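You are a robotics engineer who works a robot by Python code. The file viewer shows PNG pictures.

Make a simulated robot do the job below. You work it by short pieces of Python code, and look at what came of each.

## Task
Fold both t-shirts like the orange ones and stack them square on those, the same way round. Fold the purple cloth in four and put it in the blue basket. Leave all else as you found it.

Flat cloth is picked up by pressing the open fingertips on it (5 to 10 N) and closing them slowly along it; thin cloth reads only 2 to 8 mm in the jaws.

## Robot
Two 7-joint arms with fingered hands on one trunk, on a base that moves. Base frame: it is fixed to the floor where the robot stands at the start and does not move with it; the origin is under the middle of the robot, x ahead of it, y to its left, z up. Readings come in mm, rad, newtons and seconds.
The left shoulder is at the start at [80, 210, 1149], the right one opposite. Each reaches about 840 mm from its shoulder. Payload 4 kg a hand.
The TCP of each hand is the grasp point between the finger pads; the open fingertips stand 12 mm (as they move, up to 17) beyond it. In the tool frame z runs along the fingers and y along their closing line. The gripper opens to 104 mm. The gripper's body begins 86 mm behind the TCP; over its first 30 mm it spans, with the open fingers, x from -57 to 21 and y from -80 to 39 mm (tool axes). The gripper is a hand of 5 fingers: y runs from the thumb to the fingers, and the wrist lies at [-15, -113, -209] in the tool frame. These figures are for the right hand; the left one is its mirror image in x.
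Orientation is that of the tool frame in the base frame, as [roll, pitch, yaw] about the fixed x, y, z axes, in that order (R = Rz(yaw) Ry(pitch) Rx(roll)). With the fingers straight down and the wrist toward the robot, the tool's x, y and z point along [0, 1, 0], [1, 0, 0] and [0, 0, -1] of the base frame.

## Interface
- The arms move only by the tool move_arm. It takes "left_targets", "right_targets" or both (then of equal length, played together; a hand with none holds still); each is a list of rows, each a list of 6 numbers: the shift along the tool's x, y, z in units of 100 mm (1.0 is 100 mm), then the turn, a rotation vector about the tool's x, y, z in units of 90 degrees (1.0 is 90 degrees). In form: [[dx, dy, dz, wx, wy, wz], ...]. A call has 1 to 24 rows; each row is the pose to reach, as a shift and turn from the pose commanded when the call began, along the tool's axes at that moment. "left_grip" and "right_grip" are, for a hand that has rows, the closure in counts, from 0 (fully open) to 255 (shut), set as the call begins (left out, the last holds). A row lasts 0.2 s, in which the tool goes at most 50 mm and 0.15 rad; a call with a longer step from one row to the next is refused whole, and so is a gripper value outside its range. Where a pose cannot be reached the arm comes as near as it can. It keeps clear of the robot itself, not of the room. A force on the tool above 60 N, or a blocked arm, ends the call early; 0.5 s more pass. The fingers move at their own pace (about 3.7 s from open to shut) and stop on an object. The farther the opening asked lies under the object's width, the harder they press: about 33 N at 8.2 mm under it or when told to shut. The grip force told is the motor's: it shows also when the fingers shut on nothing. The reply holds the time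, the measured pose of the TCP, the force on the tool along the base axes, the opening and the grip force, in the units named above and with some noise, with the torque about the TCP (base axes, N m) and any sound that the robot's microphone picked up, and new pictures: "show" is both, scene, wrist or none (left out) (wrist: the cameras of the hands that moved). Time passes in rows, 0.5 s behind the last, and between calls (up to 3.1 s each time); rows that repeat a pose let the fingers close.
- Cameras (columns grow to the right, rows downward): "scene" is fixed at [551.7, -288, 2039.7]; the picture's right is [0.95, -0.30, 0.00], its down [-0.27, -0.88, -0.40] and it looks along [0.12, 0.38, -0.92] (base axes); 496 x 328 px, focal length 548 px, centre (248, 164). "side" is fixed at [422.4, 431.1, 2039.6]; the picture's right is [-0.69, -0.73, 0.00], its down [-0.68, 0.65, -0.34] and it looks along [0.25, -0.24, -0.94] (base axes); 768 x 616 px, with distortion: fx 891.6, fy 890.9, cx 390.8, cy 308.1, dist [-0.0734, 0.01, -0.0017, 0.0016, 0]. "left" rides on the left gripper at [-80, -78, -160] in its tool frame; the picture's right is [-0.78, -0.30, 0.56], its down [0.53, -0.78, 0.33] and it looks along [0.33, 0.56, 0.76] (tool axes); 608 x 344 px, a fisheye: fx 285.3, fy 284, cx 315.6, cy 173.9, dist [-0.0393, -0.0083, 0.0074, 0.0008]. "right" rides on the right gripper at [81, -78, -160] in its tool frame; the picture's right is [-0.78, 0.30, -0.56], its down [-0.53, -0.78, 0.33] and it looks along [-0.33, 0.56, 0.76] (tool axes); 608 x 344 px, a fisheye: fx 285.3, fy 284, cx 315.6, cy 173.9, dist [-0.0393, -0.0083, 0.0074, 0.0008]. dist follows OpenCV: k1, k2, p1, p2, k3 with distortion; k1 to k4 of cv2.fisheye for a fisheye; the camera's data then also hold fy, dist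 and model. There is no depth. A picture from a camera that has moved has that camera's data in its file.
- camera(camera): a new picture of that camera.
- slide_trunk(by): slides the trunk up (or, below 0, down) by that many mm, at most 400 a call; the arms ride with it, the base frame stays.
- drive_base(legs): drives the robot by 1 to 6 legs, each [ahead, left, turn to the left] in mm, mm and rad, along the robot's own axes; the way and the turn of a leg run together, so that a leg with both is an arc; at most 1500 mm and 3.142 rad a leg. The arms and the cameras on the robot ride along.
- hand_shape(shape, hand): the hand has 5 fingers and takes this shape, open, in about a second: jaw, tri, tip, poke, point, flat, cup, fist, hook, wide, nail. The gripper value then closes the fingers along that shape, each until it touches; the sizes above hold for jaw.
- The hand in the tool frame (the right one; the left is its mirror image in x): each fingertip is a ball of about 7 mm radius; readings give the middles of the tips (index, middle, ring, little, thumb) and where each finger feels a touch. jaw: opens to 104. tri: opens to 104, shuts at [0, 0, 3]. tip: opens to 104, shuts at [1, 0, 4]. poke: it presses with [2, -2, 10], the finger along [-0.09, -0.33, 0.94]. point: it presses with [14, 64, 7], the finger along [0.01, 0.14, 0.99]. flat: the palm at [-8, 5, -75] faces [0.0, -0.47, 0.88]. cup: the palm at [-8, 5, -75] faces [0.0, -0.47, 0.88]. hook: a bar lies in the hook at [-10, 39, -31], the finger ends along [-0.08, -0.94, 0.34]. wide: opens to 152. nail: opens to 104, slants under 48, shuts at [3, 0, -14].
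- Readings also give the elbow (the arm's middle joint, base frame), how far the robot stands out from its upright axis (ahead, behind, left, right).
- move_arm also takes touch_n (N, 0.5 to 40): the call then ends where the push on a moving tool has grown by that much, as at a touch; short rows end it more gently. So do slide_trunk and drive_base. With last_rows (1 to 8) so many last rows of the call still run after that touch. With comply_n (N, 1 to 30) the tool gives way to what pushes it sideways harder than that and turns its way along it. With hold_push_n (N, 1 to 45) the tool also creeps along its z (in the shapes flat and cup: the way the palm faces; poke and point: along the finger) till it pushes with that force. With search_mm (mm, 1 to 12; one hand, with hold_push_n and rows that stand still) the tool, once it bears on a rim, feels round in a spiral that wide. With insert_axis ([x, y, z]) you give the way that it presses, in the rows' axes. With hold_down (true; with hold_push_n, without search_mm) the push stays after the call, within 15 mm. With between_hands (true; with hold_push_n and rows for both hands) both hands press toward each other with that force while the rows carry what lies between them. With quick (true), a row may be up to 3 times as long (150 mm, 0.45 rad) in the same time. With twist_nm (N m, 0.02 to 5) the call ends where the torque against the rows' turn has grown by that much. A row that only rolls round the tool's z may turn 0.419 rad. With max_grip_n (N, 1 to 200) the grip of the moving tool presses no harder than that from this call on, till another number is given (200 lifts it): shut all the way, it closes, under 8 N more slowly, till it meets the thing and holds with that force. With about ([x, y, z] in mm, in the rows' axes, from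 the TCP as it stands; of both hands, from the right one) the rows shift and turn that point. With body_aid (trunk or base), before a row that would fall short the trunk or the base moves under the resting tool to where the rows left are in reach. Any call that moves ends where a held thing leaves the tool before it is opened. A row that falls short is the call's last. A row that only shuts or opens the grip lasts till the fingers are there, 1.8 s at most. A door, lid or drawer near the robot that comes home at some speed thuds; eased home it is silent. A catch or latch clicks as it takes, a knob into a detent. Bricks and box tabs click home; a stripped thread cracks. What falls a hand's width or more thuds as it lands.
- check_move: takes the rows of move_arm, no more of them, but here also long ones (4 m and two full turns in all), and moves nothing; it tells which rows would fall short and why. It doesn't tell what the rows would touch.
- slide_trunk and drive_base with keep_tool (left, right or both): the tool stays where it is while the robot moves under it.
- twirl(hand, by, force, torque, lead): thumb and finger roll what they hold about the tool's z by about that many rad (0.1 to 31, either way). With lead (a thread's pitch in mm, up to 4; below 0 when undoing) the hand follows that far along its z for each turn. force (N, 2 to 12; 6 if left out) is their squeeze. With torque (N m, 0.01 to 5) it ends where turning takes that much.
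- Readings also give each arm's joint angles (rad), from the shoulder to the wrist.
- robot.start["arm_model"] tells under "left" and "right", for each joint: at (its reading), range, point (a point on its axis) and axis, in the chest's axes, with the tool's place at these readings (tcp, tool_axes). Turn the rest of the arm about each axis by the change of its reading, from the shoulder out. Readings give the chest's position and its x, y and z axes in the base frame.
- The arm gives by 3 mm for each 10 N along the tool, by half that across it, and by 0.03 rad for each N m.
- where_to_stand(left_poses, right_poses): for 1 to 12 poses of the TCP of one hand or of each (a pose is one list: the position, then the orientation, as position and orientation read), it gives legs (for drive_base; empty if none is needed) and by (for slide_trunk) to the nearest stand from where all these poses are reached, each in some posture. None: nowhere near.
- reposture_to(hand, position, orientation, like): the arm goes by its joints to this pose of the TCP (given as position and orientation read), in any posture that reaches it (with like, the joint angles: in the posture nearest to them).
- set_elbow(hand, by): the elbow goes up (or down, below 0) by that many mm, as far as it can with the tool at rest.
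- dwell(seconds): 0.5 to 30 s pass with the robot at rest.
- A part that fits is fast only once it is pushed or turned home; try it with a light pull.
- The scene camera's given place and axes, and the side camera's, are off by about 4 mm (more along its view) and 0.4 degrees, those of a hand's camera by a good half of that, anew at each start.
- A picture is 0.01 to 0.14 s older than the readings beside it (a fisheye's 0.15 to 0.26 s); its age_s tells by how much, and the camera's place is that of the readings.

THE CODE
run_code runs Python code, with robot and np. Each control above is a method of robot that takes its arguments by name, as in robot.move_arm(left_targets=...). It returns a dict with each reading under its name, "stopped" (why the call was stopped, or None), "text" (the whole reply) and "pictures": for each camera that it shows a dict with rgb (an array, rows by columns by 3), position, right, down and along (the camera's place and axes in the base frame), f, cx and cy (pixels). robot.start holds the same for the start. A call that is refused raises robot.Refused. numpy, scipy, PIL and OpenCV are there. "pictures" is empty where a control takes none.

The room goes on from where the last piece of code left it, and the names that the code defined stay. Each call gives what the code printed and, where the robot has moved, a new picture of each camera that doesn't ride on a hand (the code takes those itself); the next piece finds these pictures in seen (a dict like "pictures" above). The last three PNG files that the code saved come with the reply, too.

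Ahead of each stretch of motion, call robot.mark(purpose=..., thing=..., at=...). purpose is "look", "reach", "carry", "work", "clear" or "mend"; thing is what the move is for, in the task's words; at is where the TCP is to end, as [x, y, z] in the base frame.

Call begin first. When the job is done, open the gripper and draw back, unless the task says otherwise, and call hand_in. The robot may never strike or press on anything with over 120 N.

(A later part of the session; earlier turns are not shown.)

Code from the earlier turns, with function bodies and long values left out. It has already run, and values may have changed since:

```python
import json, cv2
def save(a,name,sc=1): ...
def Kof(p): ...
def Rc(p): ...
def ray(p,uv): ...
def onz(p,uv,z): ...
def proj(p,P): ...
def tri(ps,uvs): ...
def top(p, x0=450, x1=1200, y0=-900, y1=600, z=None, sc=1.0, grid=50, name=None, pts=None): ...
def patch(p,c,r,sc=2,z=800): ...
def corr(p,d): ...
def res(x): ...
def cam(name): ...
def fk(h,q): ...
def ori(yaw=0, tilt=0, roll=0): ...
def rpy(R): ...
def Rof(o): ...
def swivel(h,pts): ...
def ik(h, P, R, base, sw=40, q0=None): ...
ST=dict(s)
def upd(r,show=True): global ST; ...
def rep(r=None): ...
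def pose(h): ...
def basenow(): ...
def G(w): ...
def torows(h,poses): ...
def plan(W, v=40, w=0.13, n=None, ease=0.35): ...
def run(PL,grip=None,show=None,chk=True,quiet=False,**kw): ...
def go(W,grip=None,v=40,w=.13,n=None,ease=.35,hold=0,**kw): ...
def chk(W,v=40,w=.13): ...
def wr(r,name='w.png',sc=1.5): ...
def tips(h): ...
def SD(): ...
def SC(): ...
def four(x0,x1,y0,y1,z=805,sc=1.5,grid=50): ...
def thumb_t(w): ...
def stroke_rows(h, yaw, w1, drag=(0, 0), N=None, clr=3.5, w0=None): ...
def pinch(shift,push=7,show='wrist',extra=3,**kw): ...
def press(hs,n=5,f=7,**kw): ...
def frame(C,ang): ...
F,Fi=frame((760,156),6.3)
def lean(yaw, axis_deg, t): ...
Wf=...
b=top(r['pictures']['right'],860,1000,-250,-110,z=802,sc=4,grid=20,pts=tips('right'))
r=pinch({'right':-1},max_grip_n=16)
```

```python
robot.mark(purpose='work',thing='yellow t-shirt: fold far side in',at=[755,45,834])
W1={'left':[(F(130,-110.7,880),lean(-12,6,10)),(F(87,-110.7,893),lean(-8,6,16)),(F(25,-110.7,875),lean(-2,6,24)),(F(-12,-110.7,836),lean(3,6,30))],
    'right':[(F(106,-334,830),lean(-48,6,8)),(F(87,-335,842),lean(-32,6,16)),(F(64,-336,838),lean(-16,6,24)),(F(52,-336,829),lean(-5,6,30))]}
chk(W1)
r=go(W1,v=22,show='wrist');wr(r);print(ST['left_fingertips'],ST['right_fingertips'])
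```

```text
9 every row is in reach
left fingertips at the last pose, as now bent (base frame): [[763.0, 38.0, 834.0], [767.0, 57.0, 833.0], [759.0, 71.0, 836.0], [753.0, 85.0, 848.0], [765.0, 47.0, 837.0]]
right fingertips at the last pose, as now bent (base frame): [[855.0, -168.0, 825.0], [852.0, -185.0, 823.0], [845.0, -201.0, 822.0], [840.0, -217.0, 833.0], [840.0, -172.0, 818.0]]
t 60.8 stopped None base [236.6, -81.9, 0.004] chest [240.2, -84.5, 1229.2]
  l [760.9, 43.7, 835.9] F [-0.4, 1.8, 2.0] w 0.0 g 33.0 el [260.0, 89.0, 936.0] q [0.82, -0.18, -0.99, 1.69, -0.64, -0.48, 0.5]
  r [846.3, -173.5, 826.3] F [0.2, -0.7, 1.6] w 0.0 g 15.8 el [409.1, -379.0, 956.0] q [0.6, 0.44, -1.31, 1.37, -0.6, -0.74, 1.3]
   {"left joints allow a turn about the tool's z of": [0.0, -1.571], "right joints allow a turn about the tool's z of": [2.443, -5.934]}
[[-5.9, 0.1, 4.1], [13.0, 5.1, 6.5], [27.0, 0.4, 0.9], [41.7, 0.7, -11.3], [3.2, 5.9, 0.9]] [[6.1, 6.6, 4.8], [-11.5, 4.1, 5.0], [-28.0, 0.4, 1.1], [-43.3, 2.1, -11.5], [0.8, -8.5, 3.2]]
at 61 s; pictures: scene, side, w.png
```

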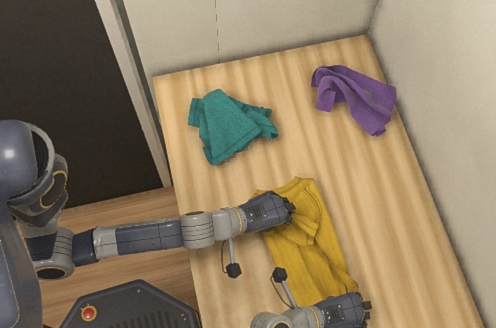

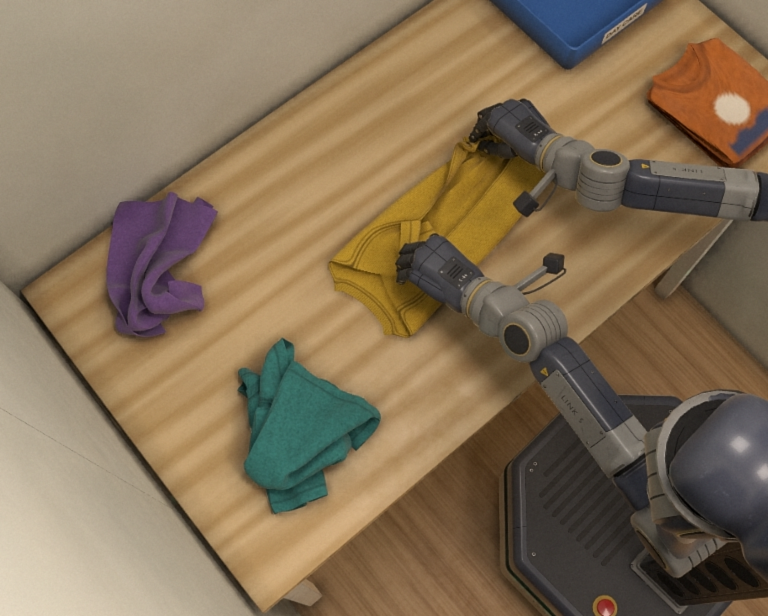

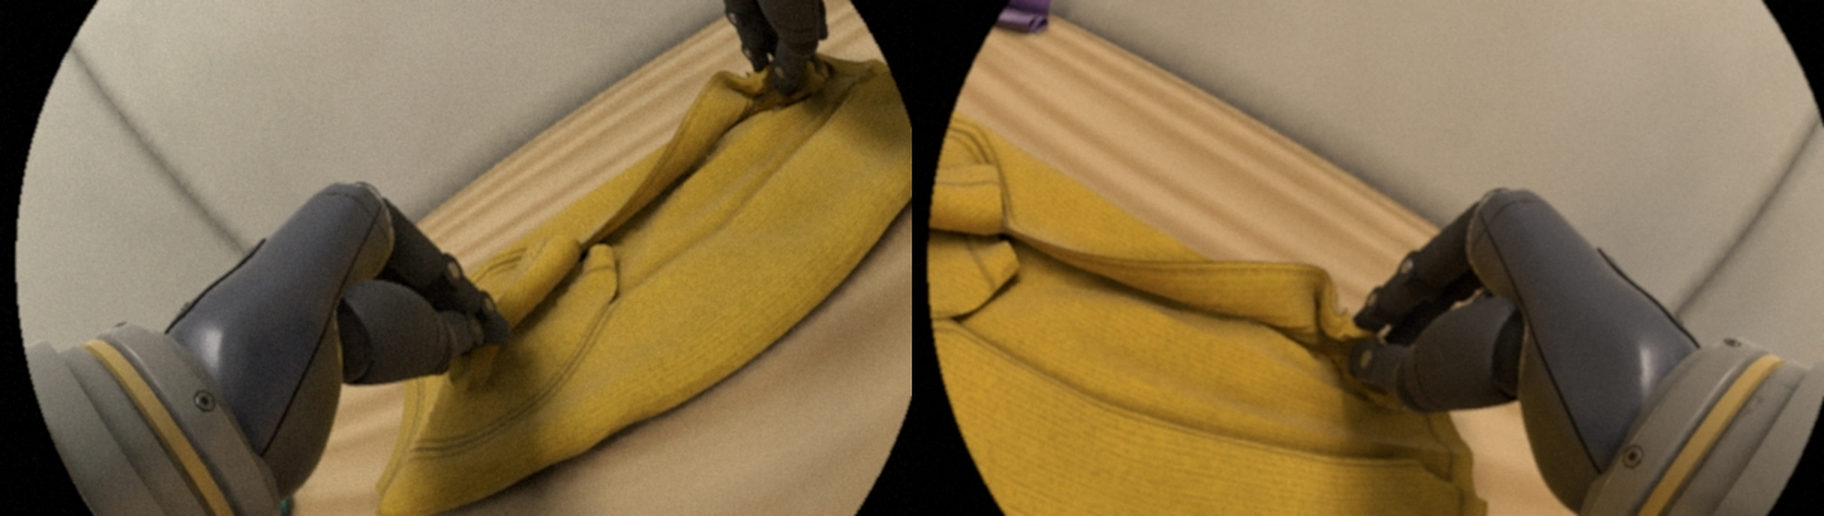

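```python
four(620,1020,-290,190,z=805,sc=2)
```

```text
at 61 s; pictures: t1.png, t2.png
```

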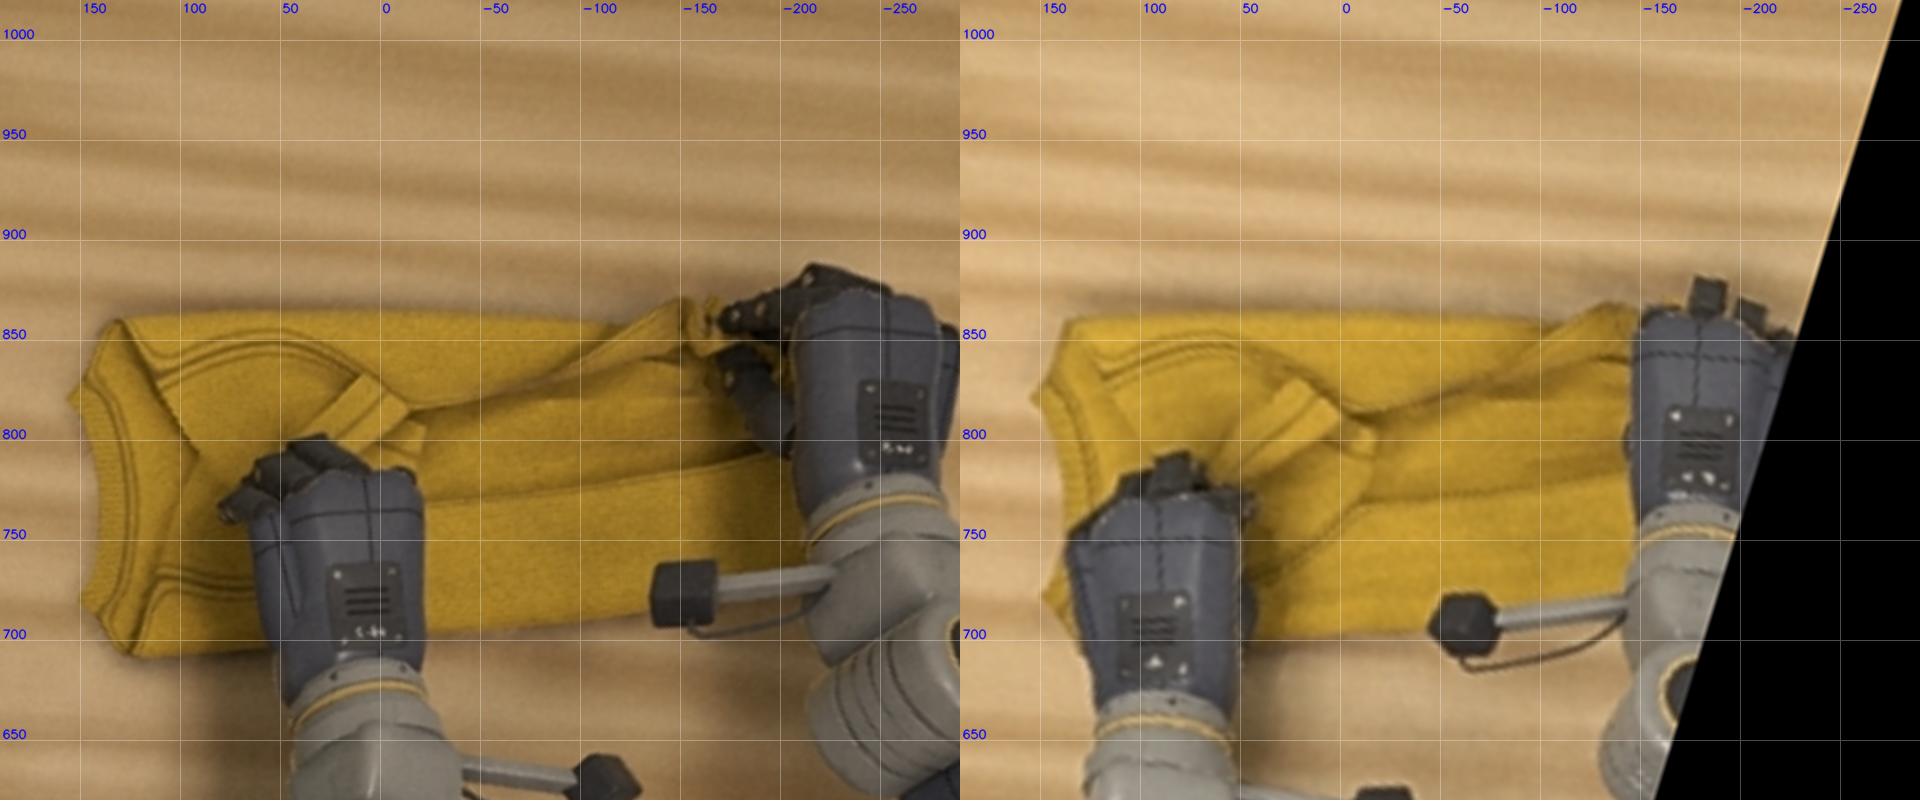

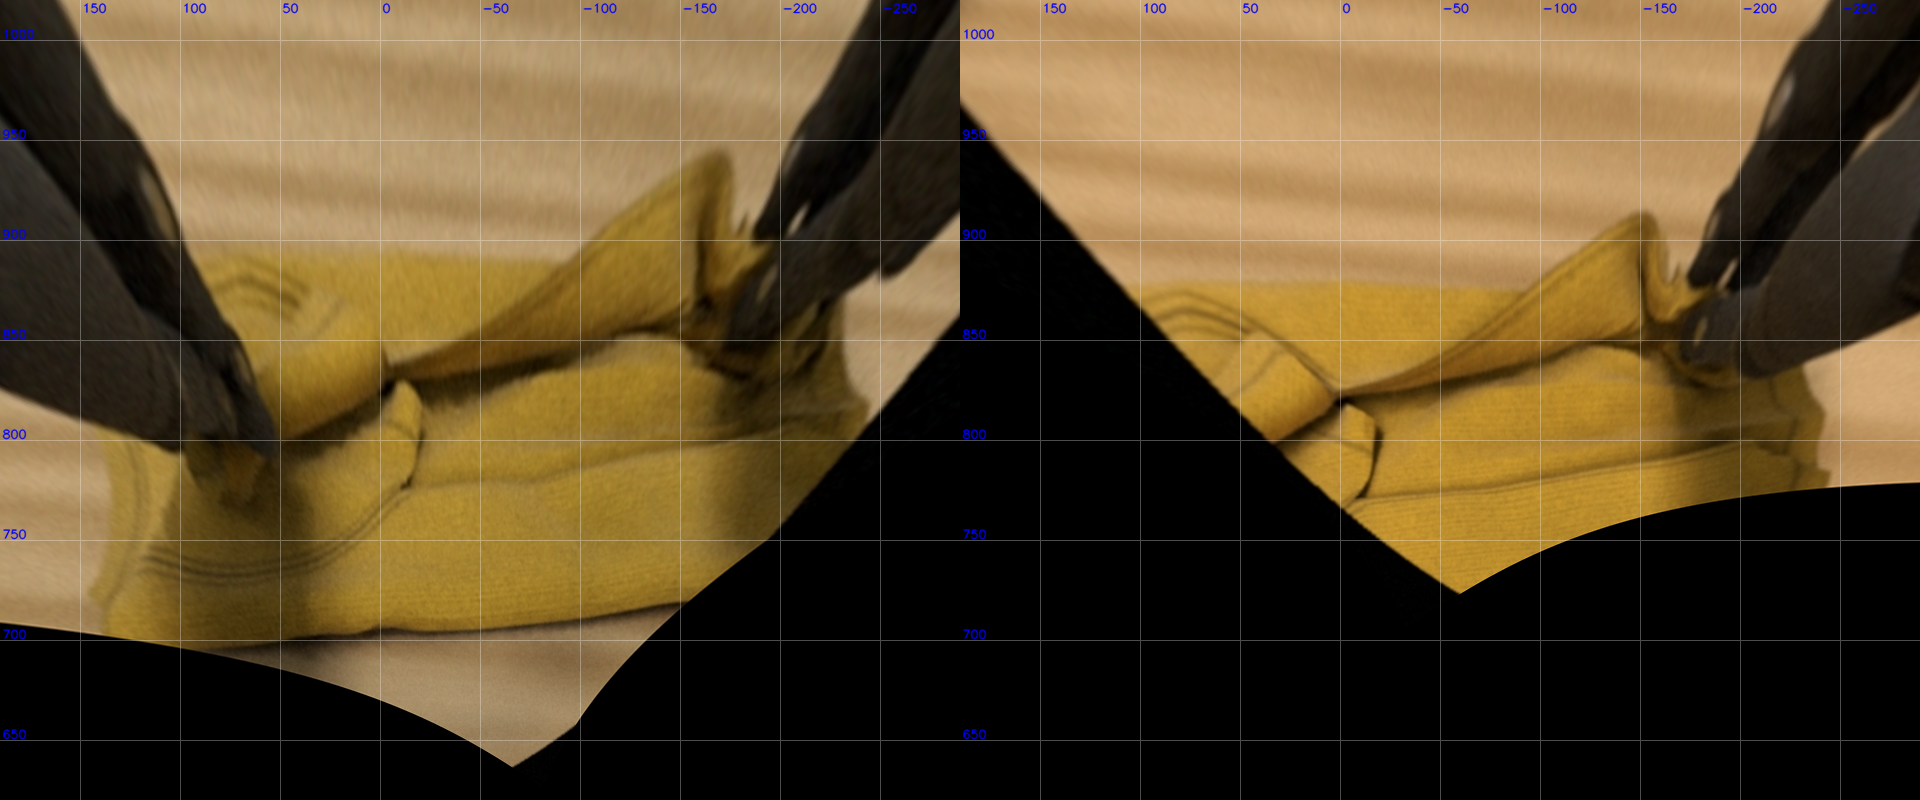

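```python
robot.mark(purpose='mend',thing='yellow t-shirt: draw bunched hem out flat',at=[900,-168,826])
r=go({'right':[((875,-171,828),lean(-15,6,20)),((903,-167,824),lean(-25,6,8))]},v=12,show='wrist');wr(r)
```

```text
t 62.3 stopped None base [236.6, -81.9, 0.004] chest [240.7, -84.4, 1229.2]
  l [760.6, 43.6, 835.7] F [-1.8, 1.0, 1.1] w 0.0 g 33.5 el [259.0, 89.0, 937.0] q [0.82, -0.19, -0.99, 1.69, -0.64, -0.48, 0.5]
  r [902.8, -167.2, 824.3] F [-2.3, 0.3, 0.3] w 0.0 g 15.9 el [532.0, -329.0, 1020.0] q [0.09, 0.84, -0.98, 0.94, -0.04, -1.14, 1.3]
   {"right joints allow a turn about the tool's z of": [0.873, -1.92]}
at 62 s; pictures: scene, side, w.png
```

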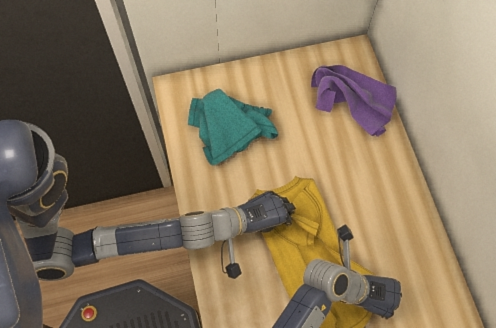

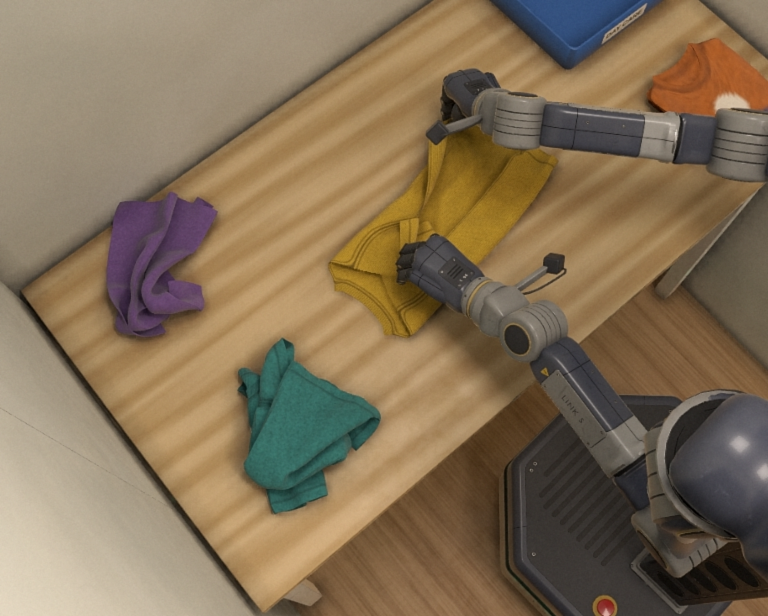

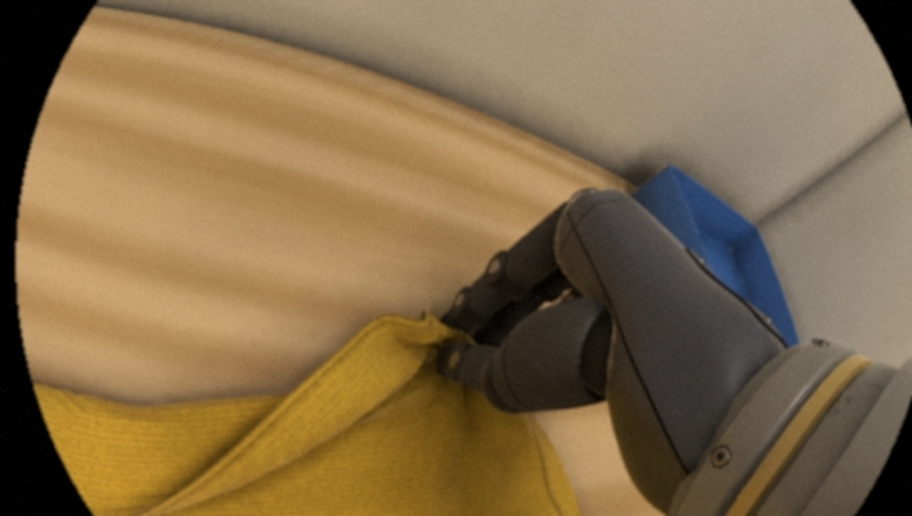

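```python
four(620,1020,-290,190,z=805,sc=2)
```

```text
at 62 s; pictures: t1.png, t2.png
```

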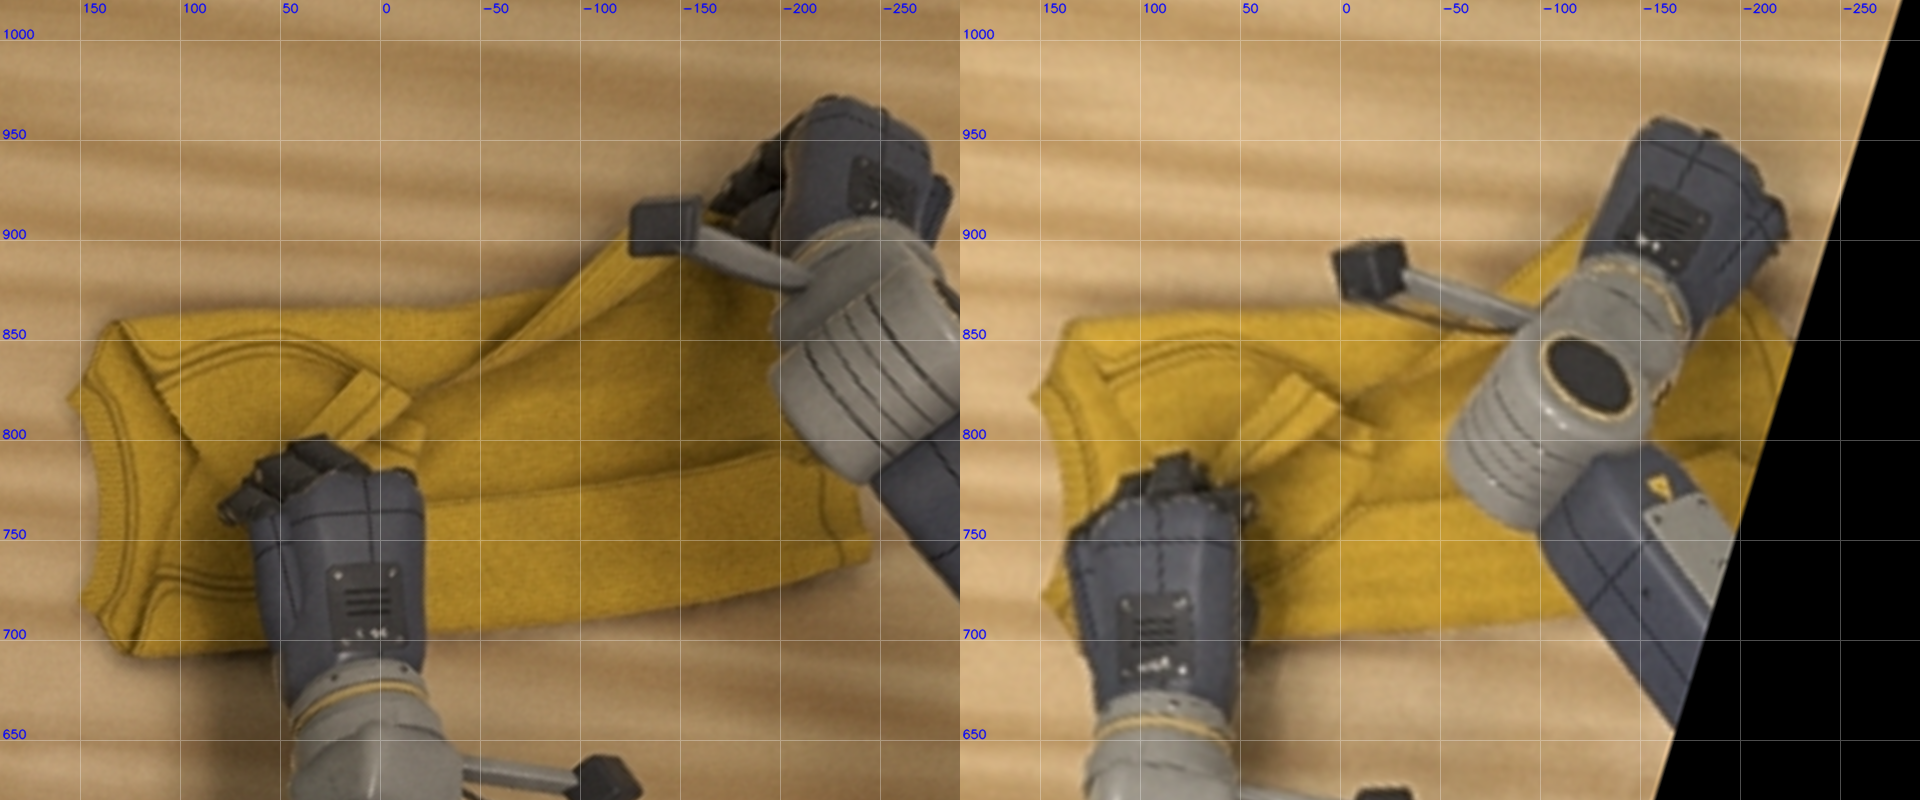

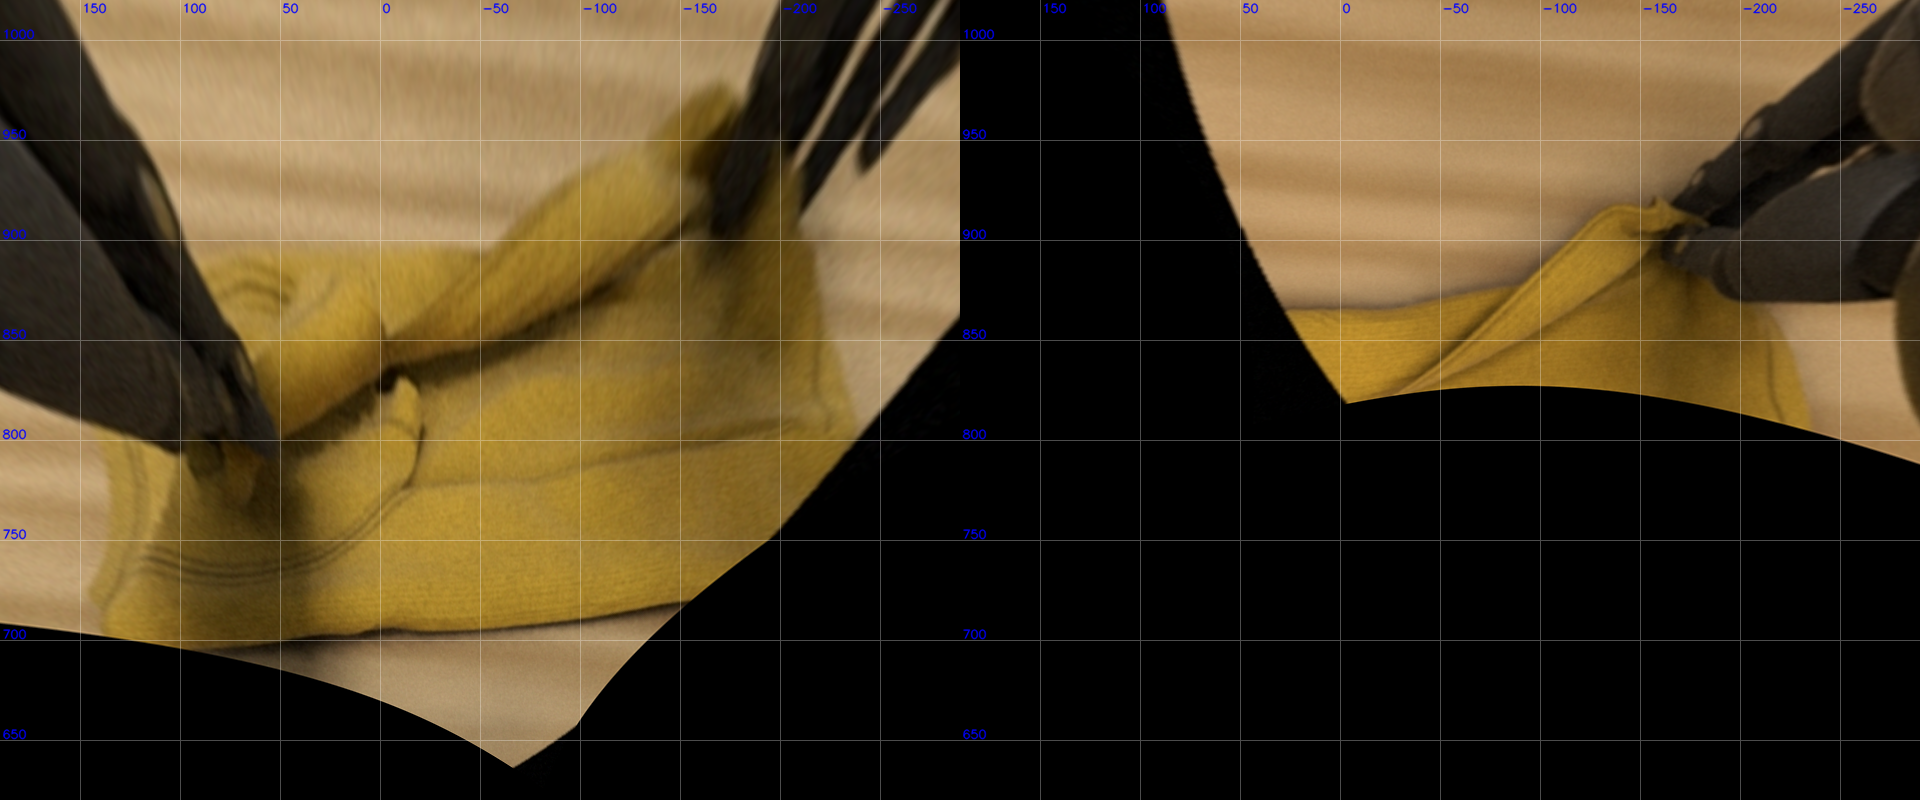

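```python
P,R=pose('right')
r=go({'right':[(P+[1,0,1],R)]},grip={'right':30},n=1)
r=go({'right':[(P+[4,-2,20],R),(P+[10,-8,55],lean(-10,6,12))]},v=20,show='wrist');wr(r)
four(720,1020,-270,30,z=805,sc=3)
```

```text
t 63.1 stopped None base [236.6, -81.9, 0.004] chest [240.6, -84.6, 1230.3]
  l [760.7, 43.5, 836.1] F [-1.6, 1.1, 1.5] w 0.0 g 32.7 el [259.0, 89.0, 938.0] q [0.82, -0.19, -0.99, 1.69, -0.64, -0.48, 0.5]
  r [904.3, -167.7, 825.7] F [-0.8, -0.9, -1.2] w 14.0 g 0.0 el [534.0, -331.0, 1024.0] q [0.09, 0.85, -1.0, 0.93, -0.02, -1.14, 1.31]
   {"right joints allow a turn about the tool's z of": [0.873, -1.92]}
t 64.8 stopped None base [236.6, -81.9, 0.004] chest [240.6, -84.6, 1230.2]
  l [760.7, 43.5, 835.7] F [-2.0, 1.3, 1.8] w 0.0 g 32.6 el [259.0, 88.0, 938.0] q [0.82, -0.19, -0.99, 1.69, -0.64, -0.47, 0.5]
  r [912.7, -175.0, 878.9] F [-1.6, -2.1, 0.0] w 31.3 g 0.2 el [525.0, -364.0, 1024.0] q [0.25, 0.85, -1.03, 1.14, 0.05, -1.06, 1.0]
   {"right joints allow a turn about the tool's z of": [1.396, -1.92]}
at 65 s; pictures: scene, side, w.png, t1.png, t2.png
```

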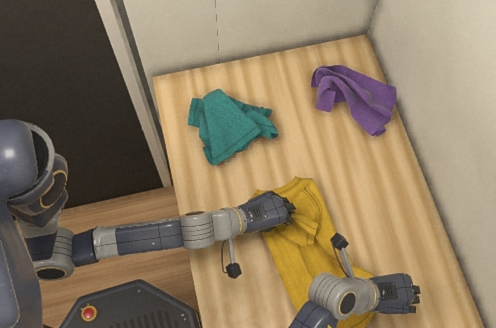

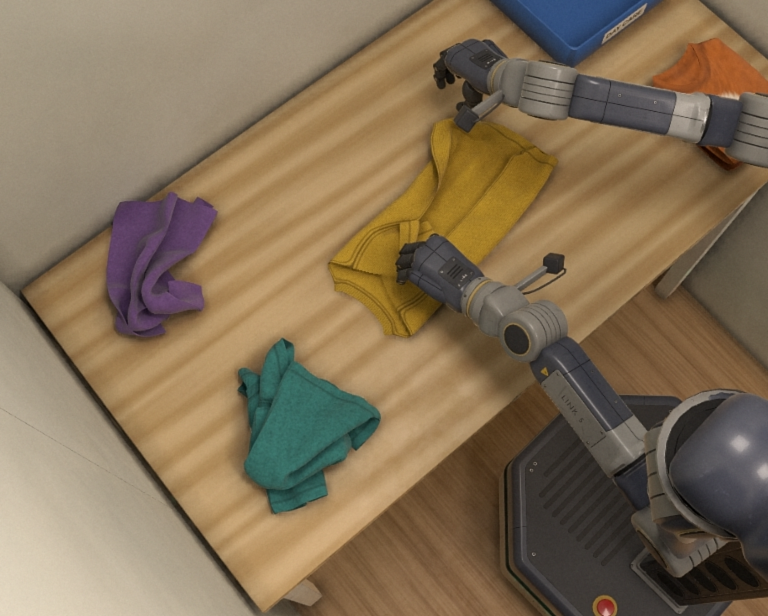

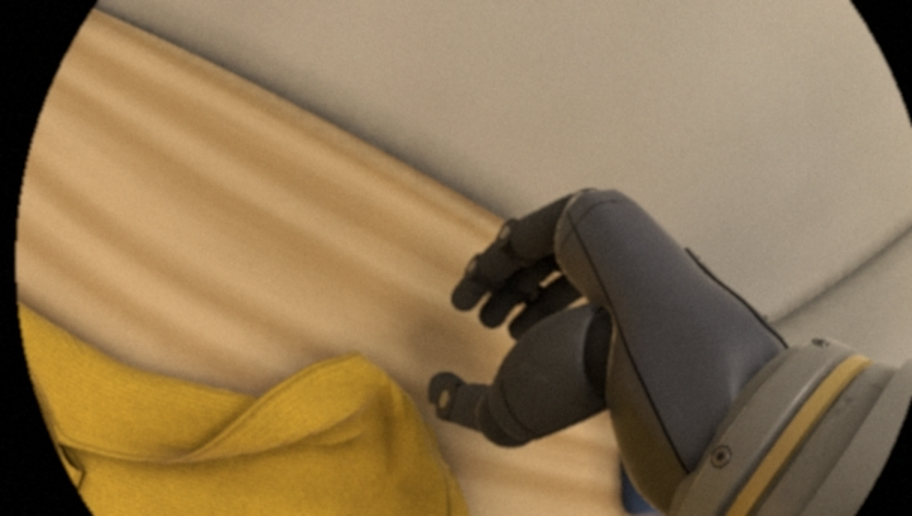

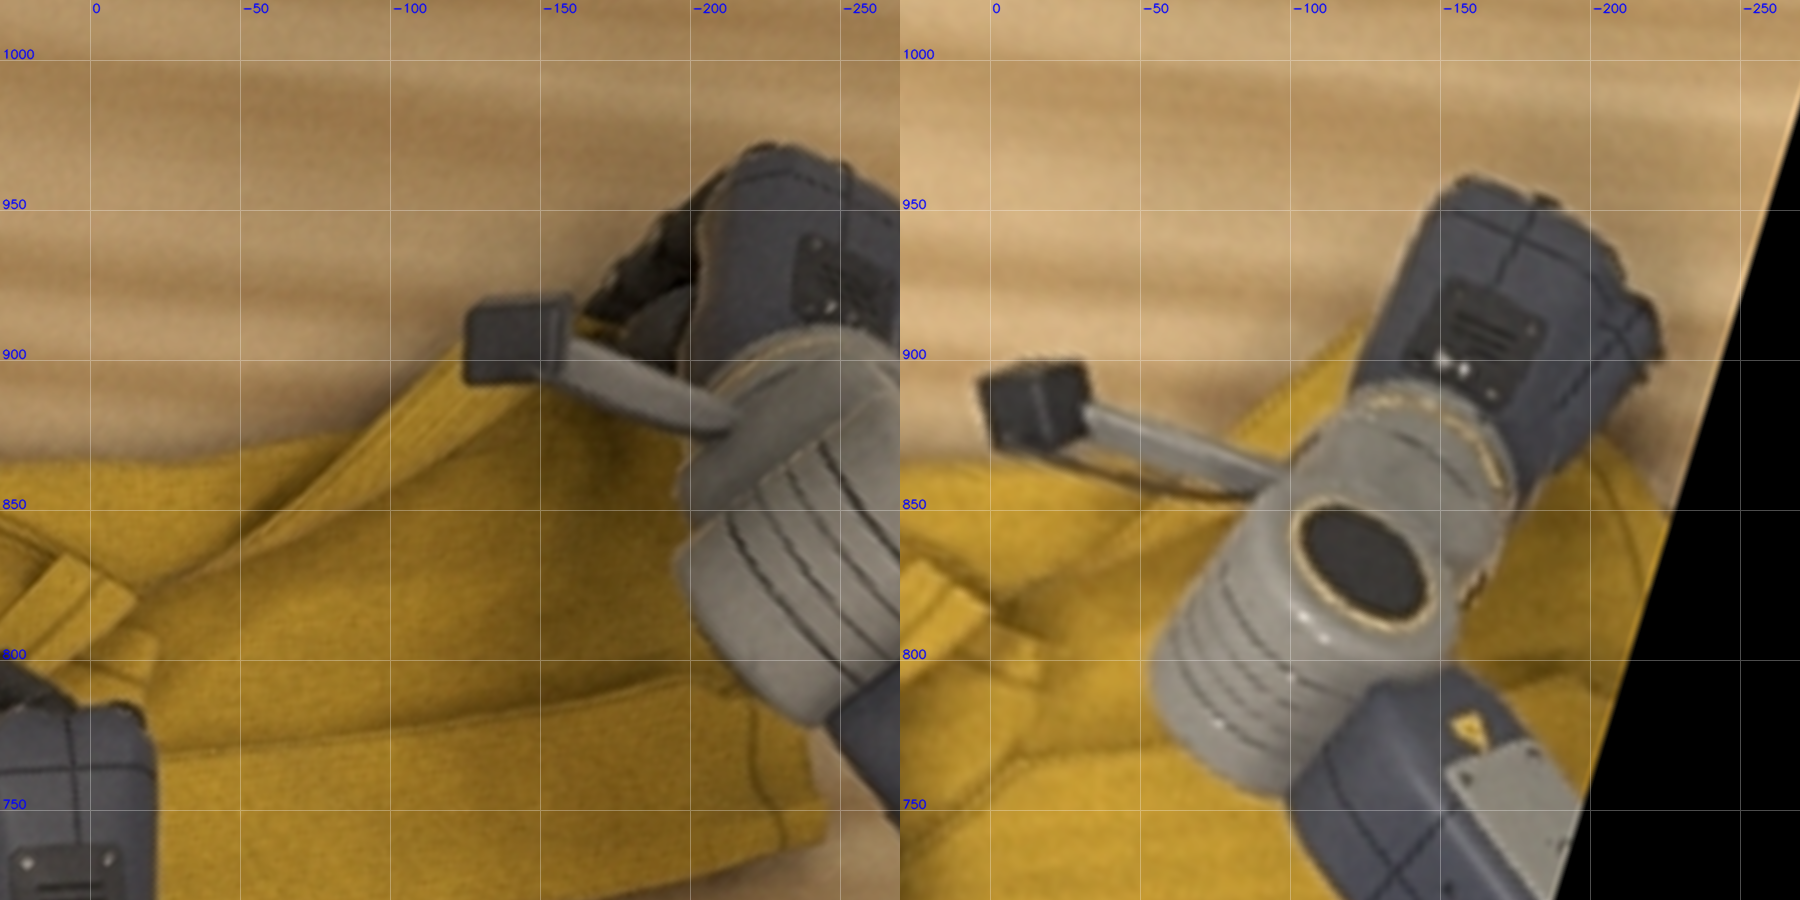

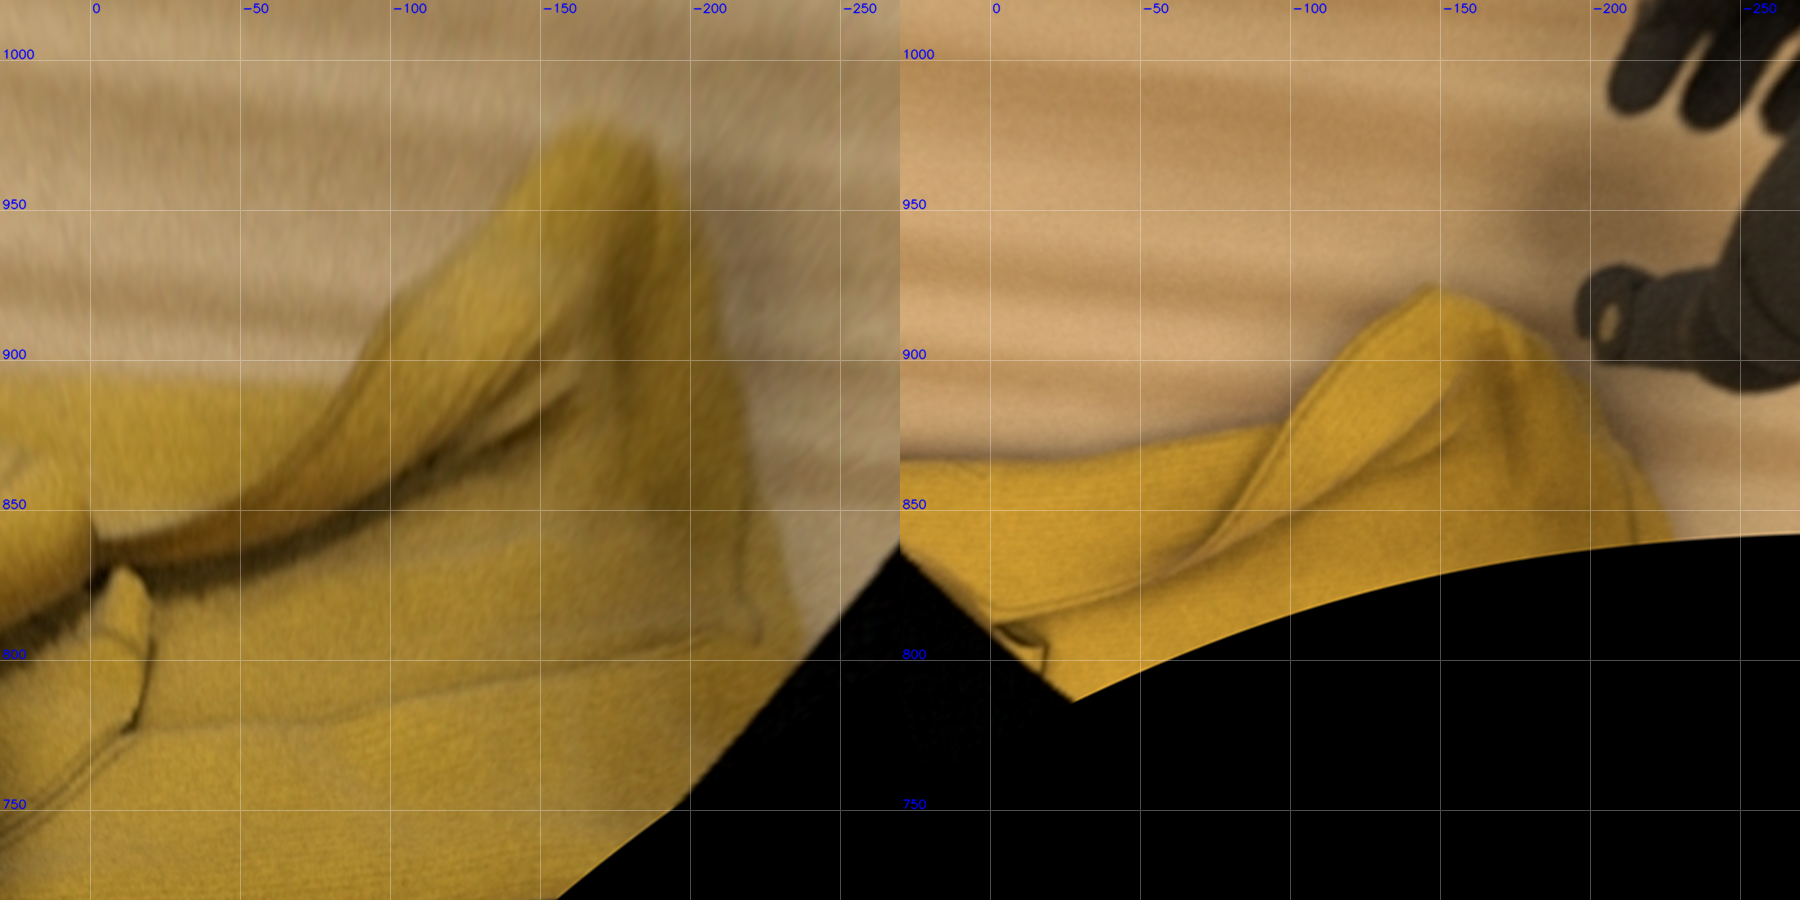

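```python
def SD(): return cam('side')
def SC(): return cam('scene')
def crop(p,P,r=60,sc=6,grid=10):
    u,v=proj(p,P)[0];H,W=p['rgb'].shape[:2]
    u0=int(np.clip(u-r,0,W-2*r));v0=int(np.clip(v-r,0,H-2*r))
    im=cv2.resize(p['rgb'][v0:v0+2*r,u0:u0+2*r],None,fx=sc,fy=sc,interpolation=cv2.INTER_CUBIC)
    if grid:
        for a in range((u0//grid+1)*grid,u0+2*r,grid):
            c=int((a-u0+.5)*sc);cv2.line(im,(c,0),(c,8),(0,0,255),1)
            if a%(2*grid)==0: cv2.putText(im,str(a),(c-12,20),0,.4,(0,0,255),1,cv2.LINE_AA)
        for a in range((v0//grid+1)*grid,v0+2*r,grid):
            c=int((a-v0+.5)*sc);cv2.line(im,(0,c),(8,c),(0,0,255),1)
            if a%(2*grid)==0: cv2.putText(im,str(a),(10,c+4),0,.4,(0,0,255),1,cv2.LINE_AA)
    return im
ps,pl,pr=SD(),cam('left'),cam('right')
Q=[895,-150,815]
save(np.hstack([crop(ps,Q,50,6),crop(pl,Q,50,6),crop(pr,Q,75,4)]),'t1.png')
```

```text
at 65 s; pictures: t1.png
```

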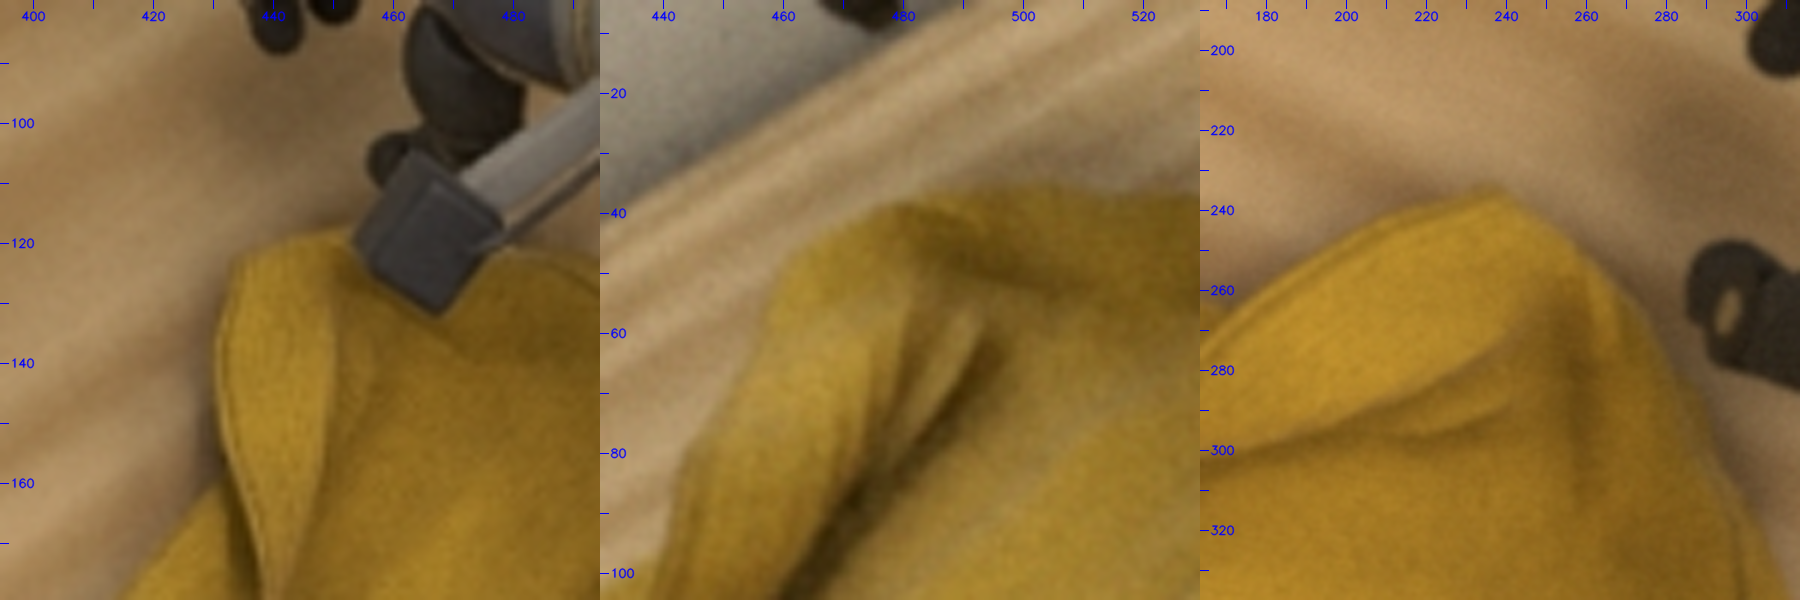

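```python
print(tri([ps,pr,pl],[(434,123),(237,236),(462,46)]),tri([ps,pr],[(434,123),(237,236)]))
print(tri([ps,pr,pl],[(450,127),(250,265),(482,52)]))
def epi(pa,uv,pb,zs):
    return [(z,onz(pa,uv,z)[0][:2].round(0).tolist(),proj(pb,onz(pa,uv,z))[0].round(0).tolist()) for z in zs]
for uv in [(237,236),(210,243),(185,259),(165,273),(262,256),(280,283)]:
    print(uv,epi(pr,uv,pl,[802,812,822,832]))
```

```text
(array([ 911.5  , -139.871,  829.54 ]), [0.5323564643059072, 0.5970227129438629, 0.9527622600161447]) (array([ 911.818, -139.607,  828.91 ]), [0.29808470062514447, 0.29808470062500814])
(array([ 894.688, -156.178,  818.496]), [1.8144408814168018, 1.2271321884651207, 2.7103147460881103])
(237, 236) [(802, [925.0, -147.0], [473.0, 62.0]), (812, [920.0, -144.0], [469.0, 56.0]), (822, [915.0, -141.0], [465.0, 51.0]), (832, [910.0, -139.0], [460.0, 45.0])]
(210, 243) [(802, [910.0, -125.0], [464.0, 74.0]), (812, [905.0, -123.0], [460.0, 68.0]), (822, [901.0, -121.0], [456.0, 62.0]), (832, [897.0, -119.0], [451.0, 56.0])]
(185, 259) [(802, [888.0, -107.0], [460.0, 87.0]), (812, [885.0, -106.0], [456.0, 81.0]), (822, [882.0, -105.0], [451.0, 74.0]), (832, [879.0, -104.0], [447.0, 67.0])]
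(165, 273) [(802, [871.0, -94.0], [456.0, 99.0]), (812, [869.0, -94.0], [452.0, 92.0]), (822, [866.0, -94.0], [448.0, 84.0]), (832, [864.0, -93.0], [443.0, 77.0])]
(262, 256) [(802, [913.0, -173.0], [493.0, 53.0]), (812, [909.0, -169.0], [488.0, 48.0]), (822, [905.0, -165.0], [484.0, 42.0]), (832, [900.0, -161.0], [479.0, 37.0])]
(280, 283) [(802, [892.0, -194.0], [514.0, 48.0]), (812, [889.0, -189.0], [509.0, 43.0]), (822, [886.0, -184.0], [504.0, 37.0]), (832, [882.0, -179.0], [498.0, 31.0])]
at 65 s; pictures: none, as the robot has not moved
```

```python
robot.mark(purpose='mend',thing='yellow t-shirt: take the raised side edge',at=[905,-129,824])
r=go({'right':[((908,-135,862),ori(22)),((905,-129,824),ori(30))]},grip={'right':36},v=20,show='wrist');a=r['pictures']['right']['rgb']
def closeair(shift,show='wrist',extra=2,**kw):
    ws={h:ST[h+'_gripper_width'] for h in shift}
    N=int(np.ceil(max(ws.values())/28/.2))+extra;a={}
    for h,f in shift.items():
        tot=f*(ws[h]/2)
        a[h+'_targets']=[[0,float(np.sign(tot)*min(abs(tot),abs(f)*2.8*(i+1)))/100,0,0,0,0] for i in range(N)];a[h+'_grip']=255
    if show:a['show']=show
    return upd(robot.move_arm(**a,**kw))
r=closeair({'right':-1});save(np.hstack([a,r['pictures']['right']['rgb']]),'w.png',1.5);print(ST['right_fingertips'])
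```

```text
t 66.6 stopped None base [236.6, -81.9, 0.004] chest [240.8, -84.7, 1230.1]
  l [760.6, 43.4, 835.8] F [-1.7, 2.3, 2.1] w 0.0 g 33.2 el [259.0, 88.0, 938.0] q [0.82, -0.19, -0.99, 1.69, -0.64, -0.47, 0.5]
  r [904.5, -129.2, 823.5] F [-0.3, -0.6, 1.0] w 35.6 g 0.0 el [554.0, -352.0, 1052.0] q [0.17, 0.97, -1.04, 0.78, 0.82, -0.82, -0.04]
   {"right joints allow a turn about the tool's z of": [1.396, -0.698]}
t 68.8 stopped None base [236.6, -81.9, 0.004] chest [240.6, -84.8, 1230.1]
  l [760.6, 43.4, 835.8] F [-1.8, 2.4, 2.1] w 0.0 g 32.6 el [259.0, 88.0, 938.0] q [0.82, -0.19, -0.99, 1.69, -0.64, -0.47, 0.5]
  r [889.3, -137.8, 823.8] F [-0.7, 0.8, 0.9] w 0.0 g 16.5 el [541.0, -366.0, 1042.0] q [0.24, 0.92, -1.06, 0.89, 0.78, -0.86, -0.01]
   {"right joints allow a turn about the tool's z of": [1.571, -0.873]}
[[5.8, 1.7, 3.9], [-10.6, 1.5, 5.0], [-28.0, 0.2, 0.0], [-42.9, 1.0, -11.5], [-1.4, -9.4, 4.5]]
at 69 s; pictures: scene, side, w.png
```

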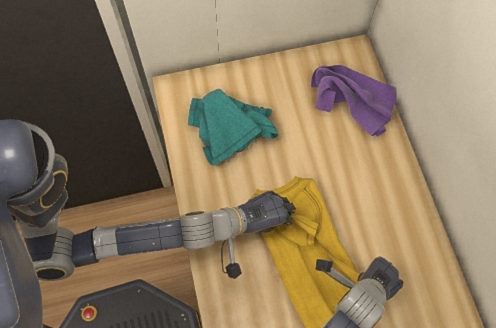

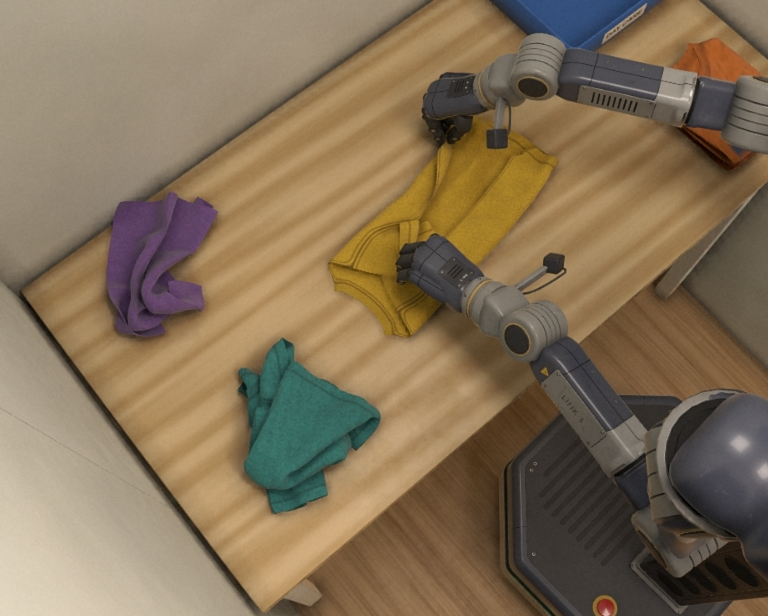

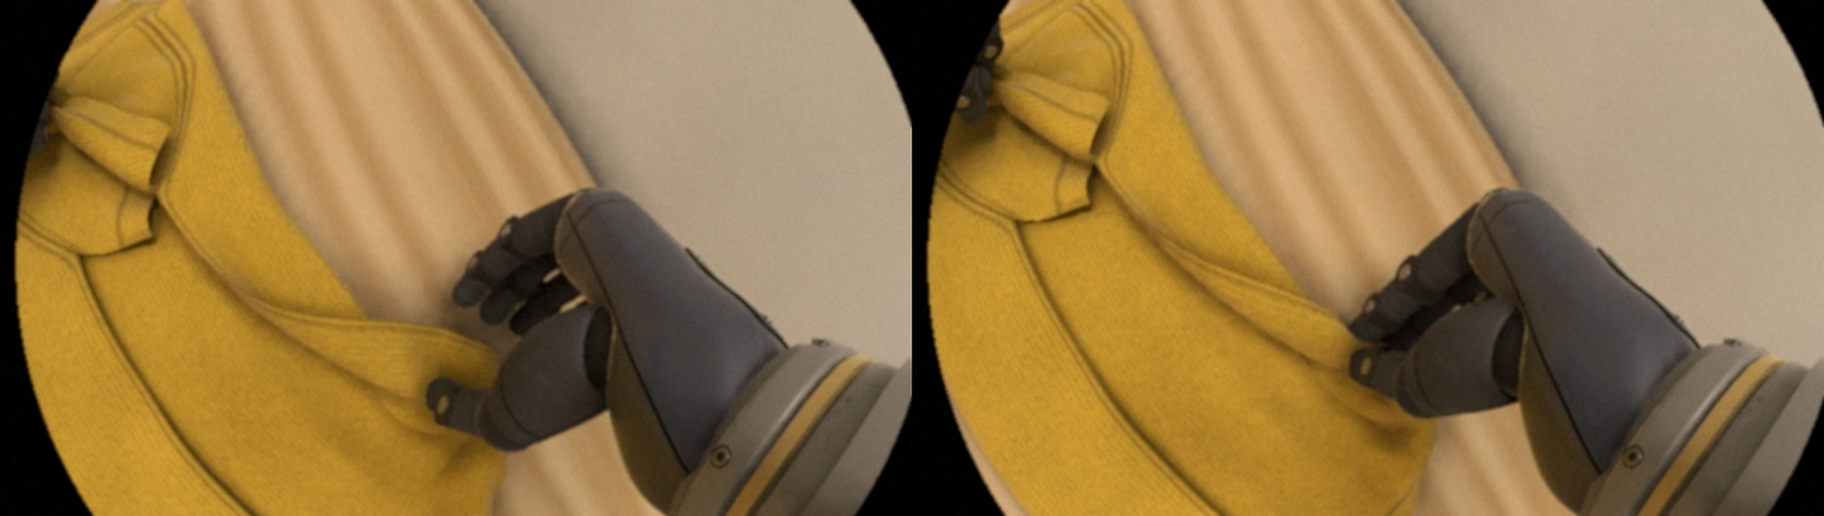

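```python
robot.mark(purpose='work',thing='yellow t-shirt: fold far side in',at=[840,-162,828])
P,R=pose('left')
W1={'right':[((897,-152,850),lean(22,6,8)),((868,-160,848),lean(12,6,24)),((842,-163,829),lean(6,6,38))],'left':[(P,R),(P+[-2,0,-1],R),(P+[-7,-1,-3],R)]}
chk(W1)
r=go(W1,v=14,show='wrist');wr(r)
four(660,960,-270,190,z=805,sc=2)
```

```text
7 every row is in reach
left fingertips at the last pose, as now bent (base frame): [[755.0, 37.0, 830.0], [760.0, 56.0, 830.0], [752.0, 70.0, 833.0], [746.0, 84.0, 845.0], [759.0, 46.0, 835.0]]
right fingertips at the last pose, as now bent (base frame): [[846.0, -155.0, 827.0], [848.0, -174.0, 826.0], [845.0, -190.0, 829.0], [840.0, -206.0, 839.0], [838.0, -164.0, 820.0]]
t 71.7 stopped None base [236.6, -81.9, 0.004] chest [240.0, -84.8, 1229.0]
  l [753.5, 43.1, 832.6] F [1.2, 1.4, 0.7] w 0.0 g 33.4 el [251.0, 81.0, 939.0] q [0.8, -0.22, -0.96, 1.7, -0.64, -0.45, 0.47]
  r [841.9, -163.3, 828.7] F [0.7, -0.1, 1.6] w 0.0 g 15.9 el [350.0, -324.0, 932.0] q [0.41, 0.18, -0.84, 1.36, -0.9, -0.34, 1.09]
   {"left joints allow a turn about the tool's z of": [0.175, -1.745], "right joints allow a turn about the tool's z of": [4.538, 0.0]}
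at 72 s; pictures: scene, side, w.png, t1.png, t2.png
```

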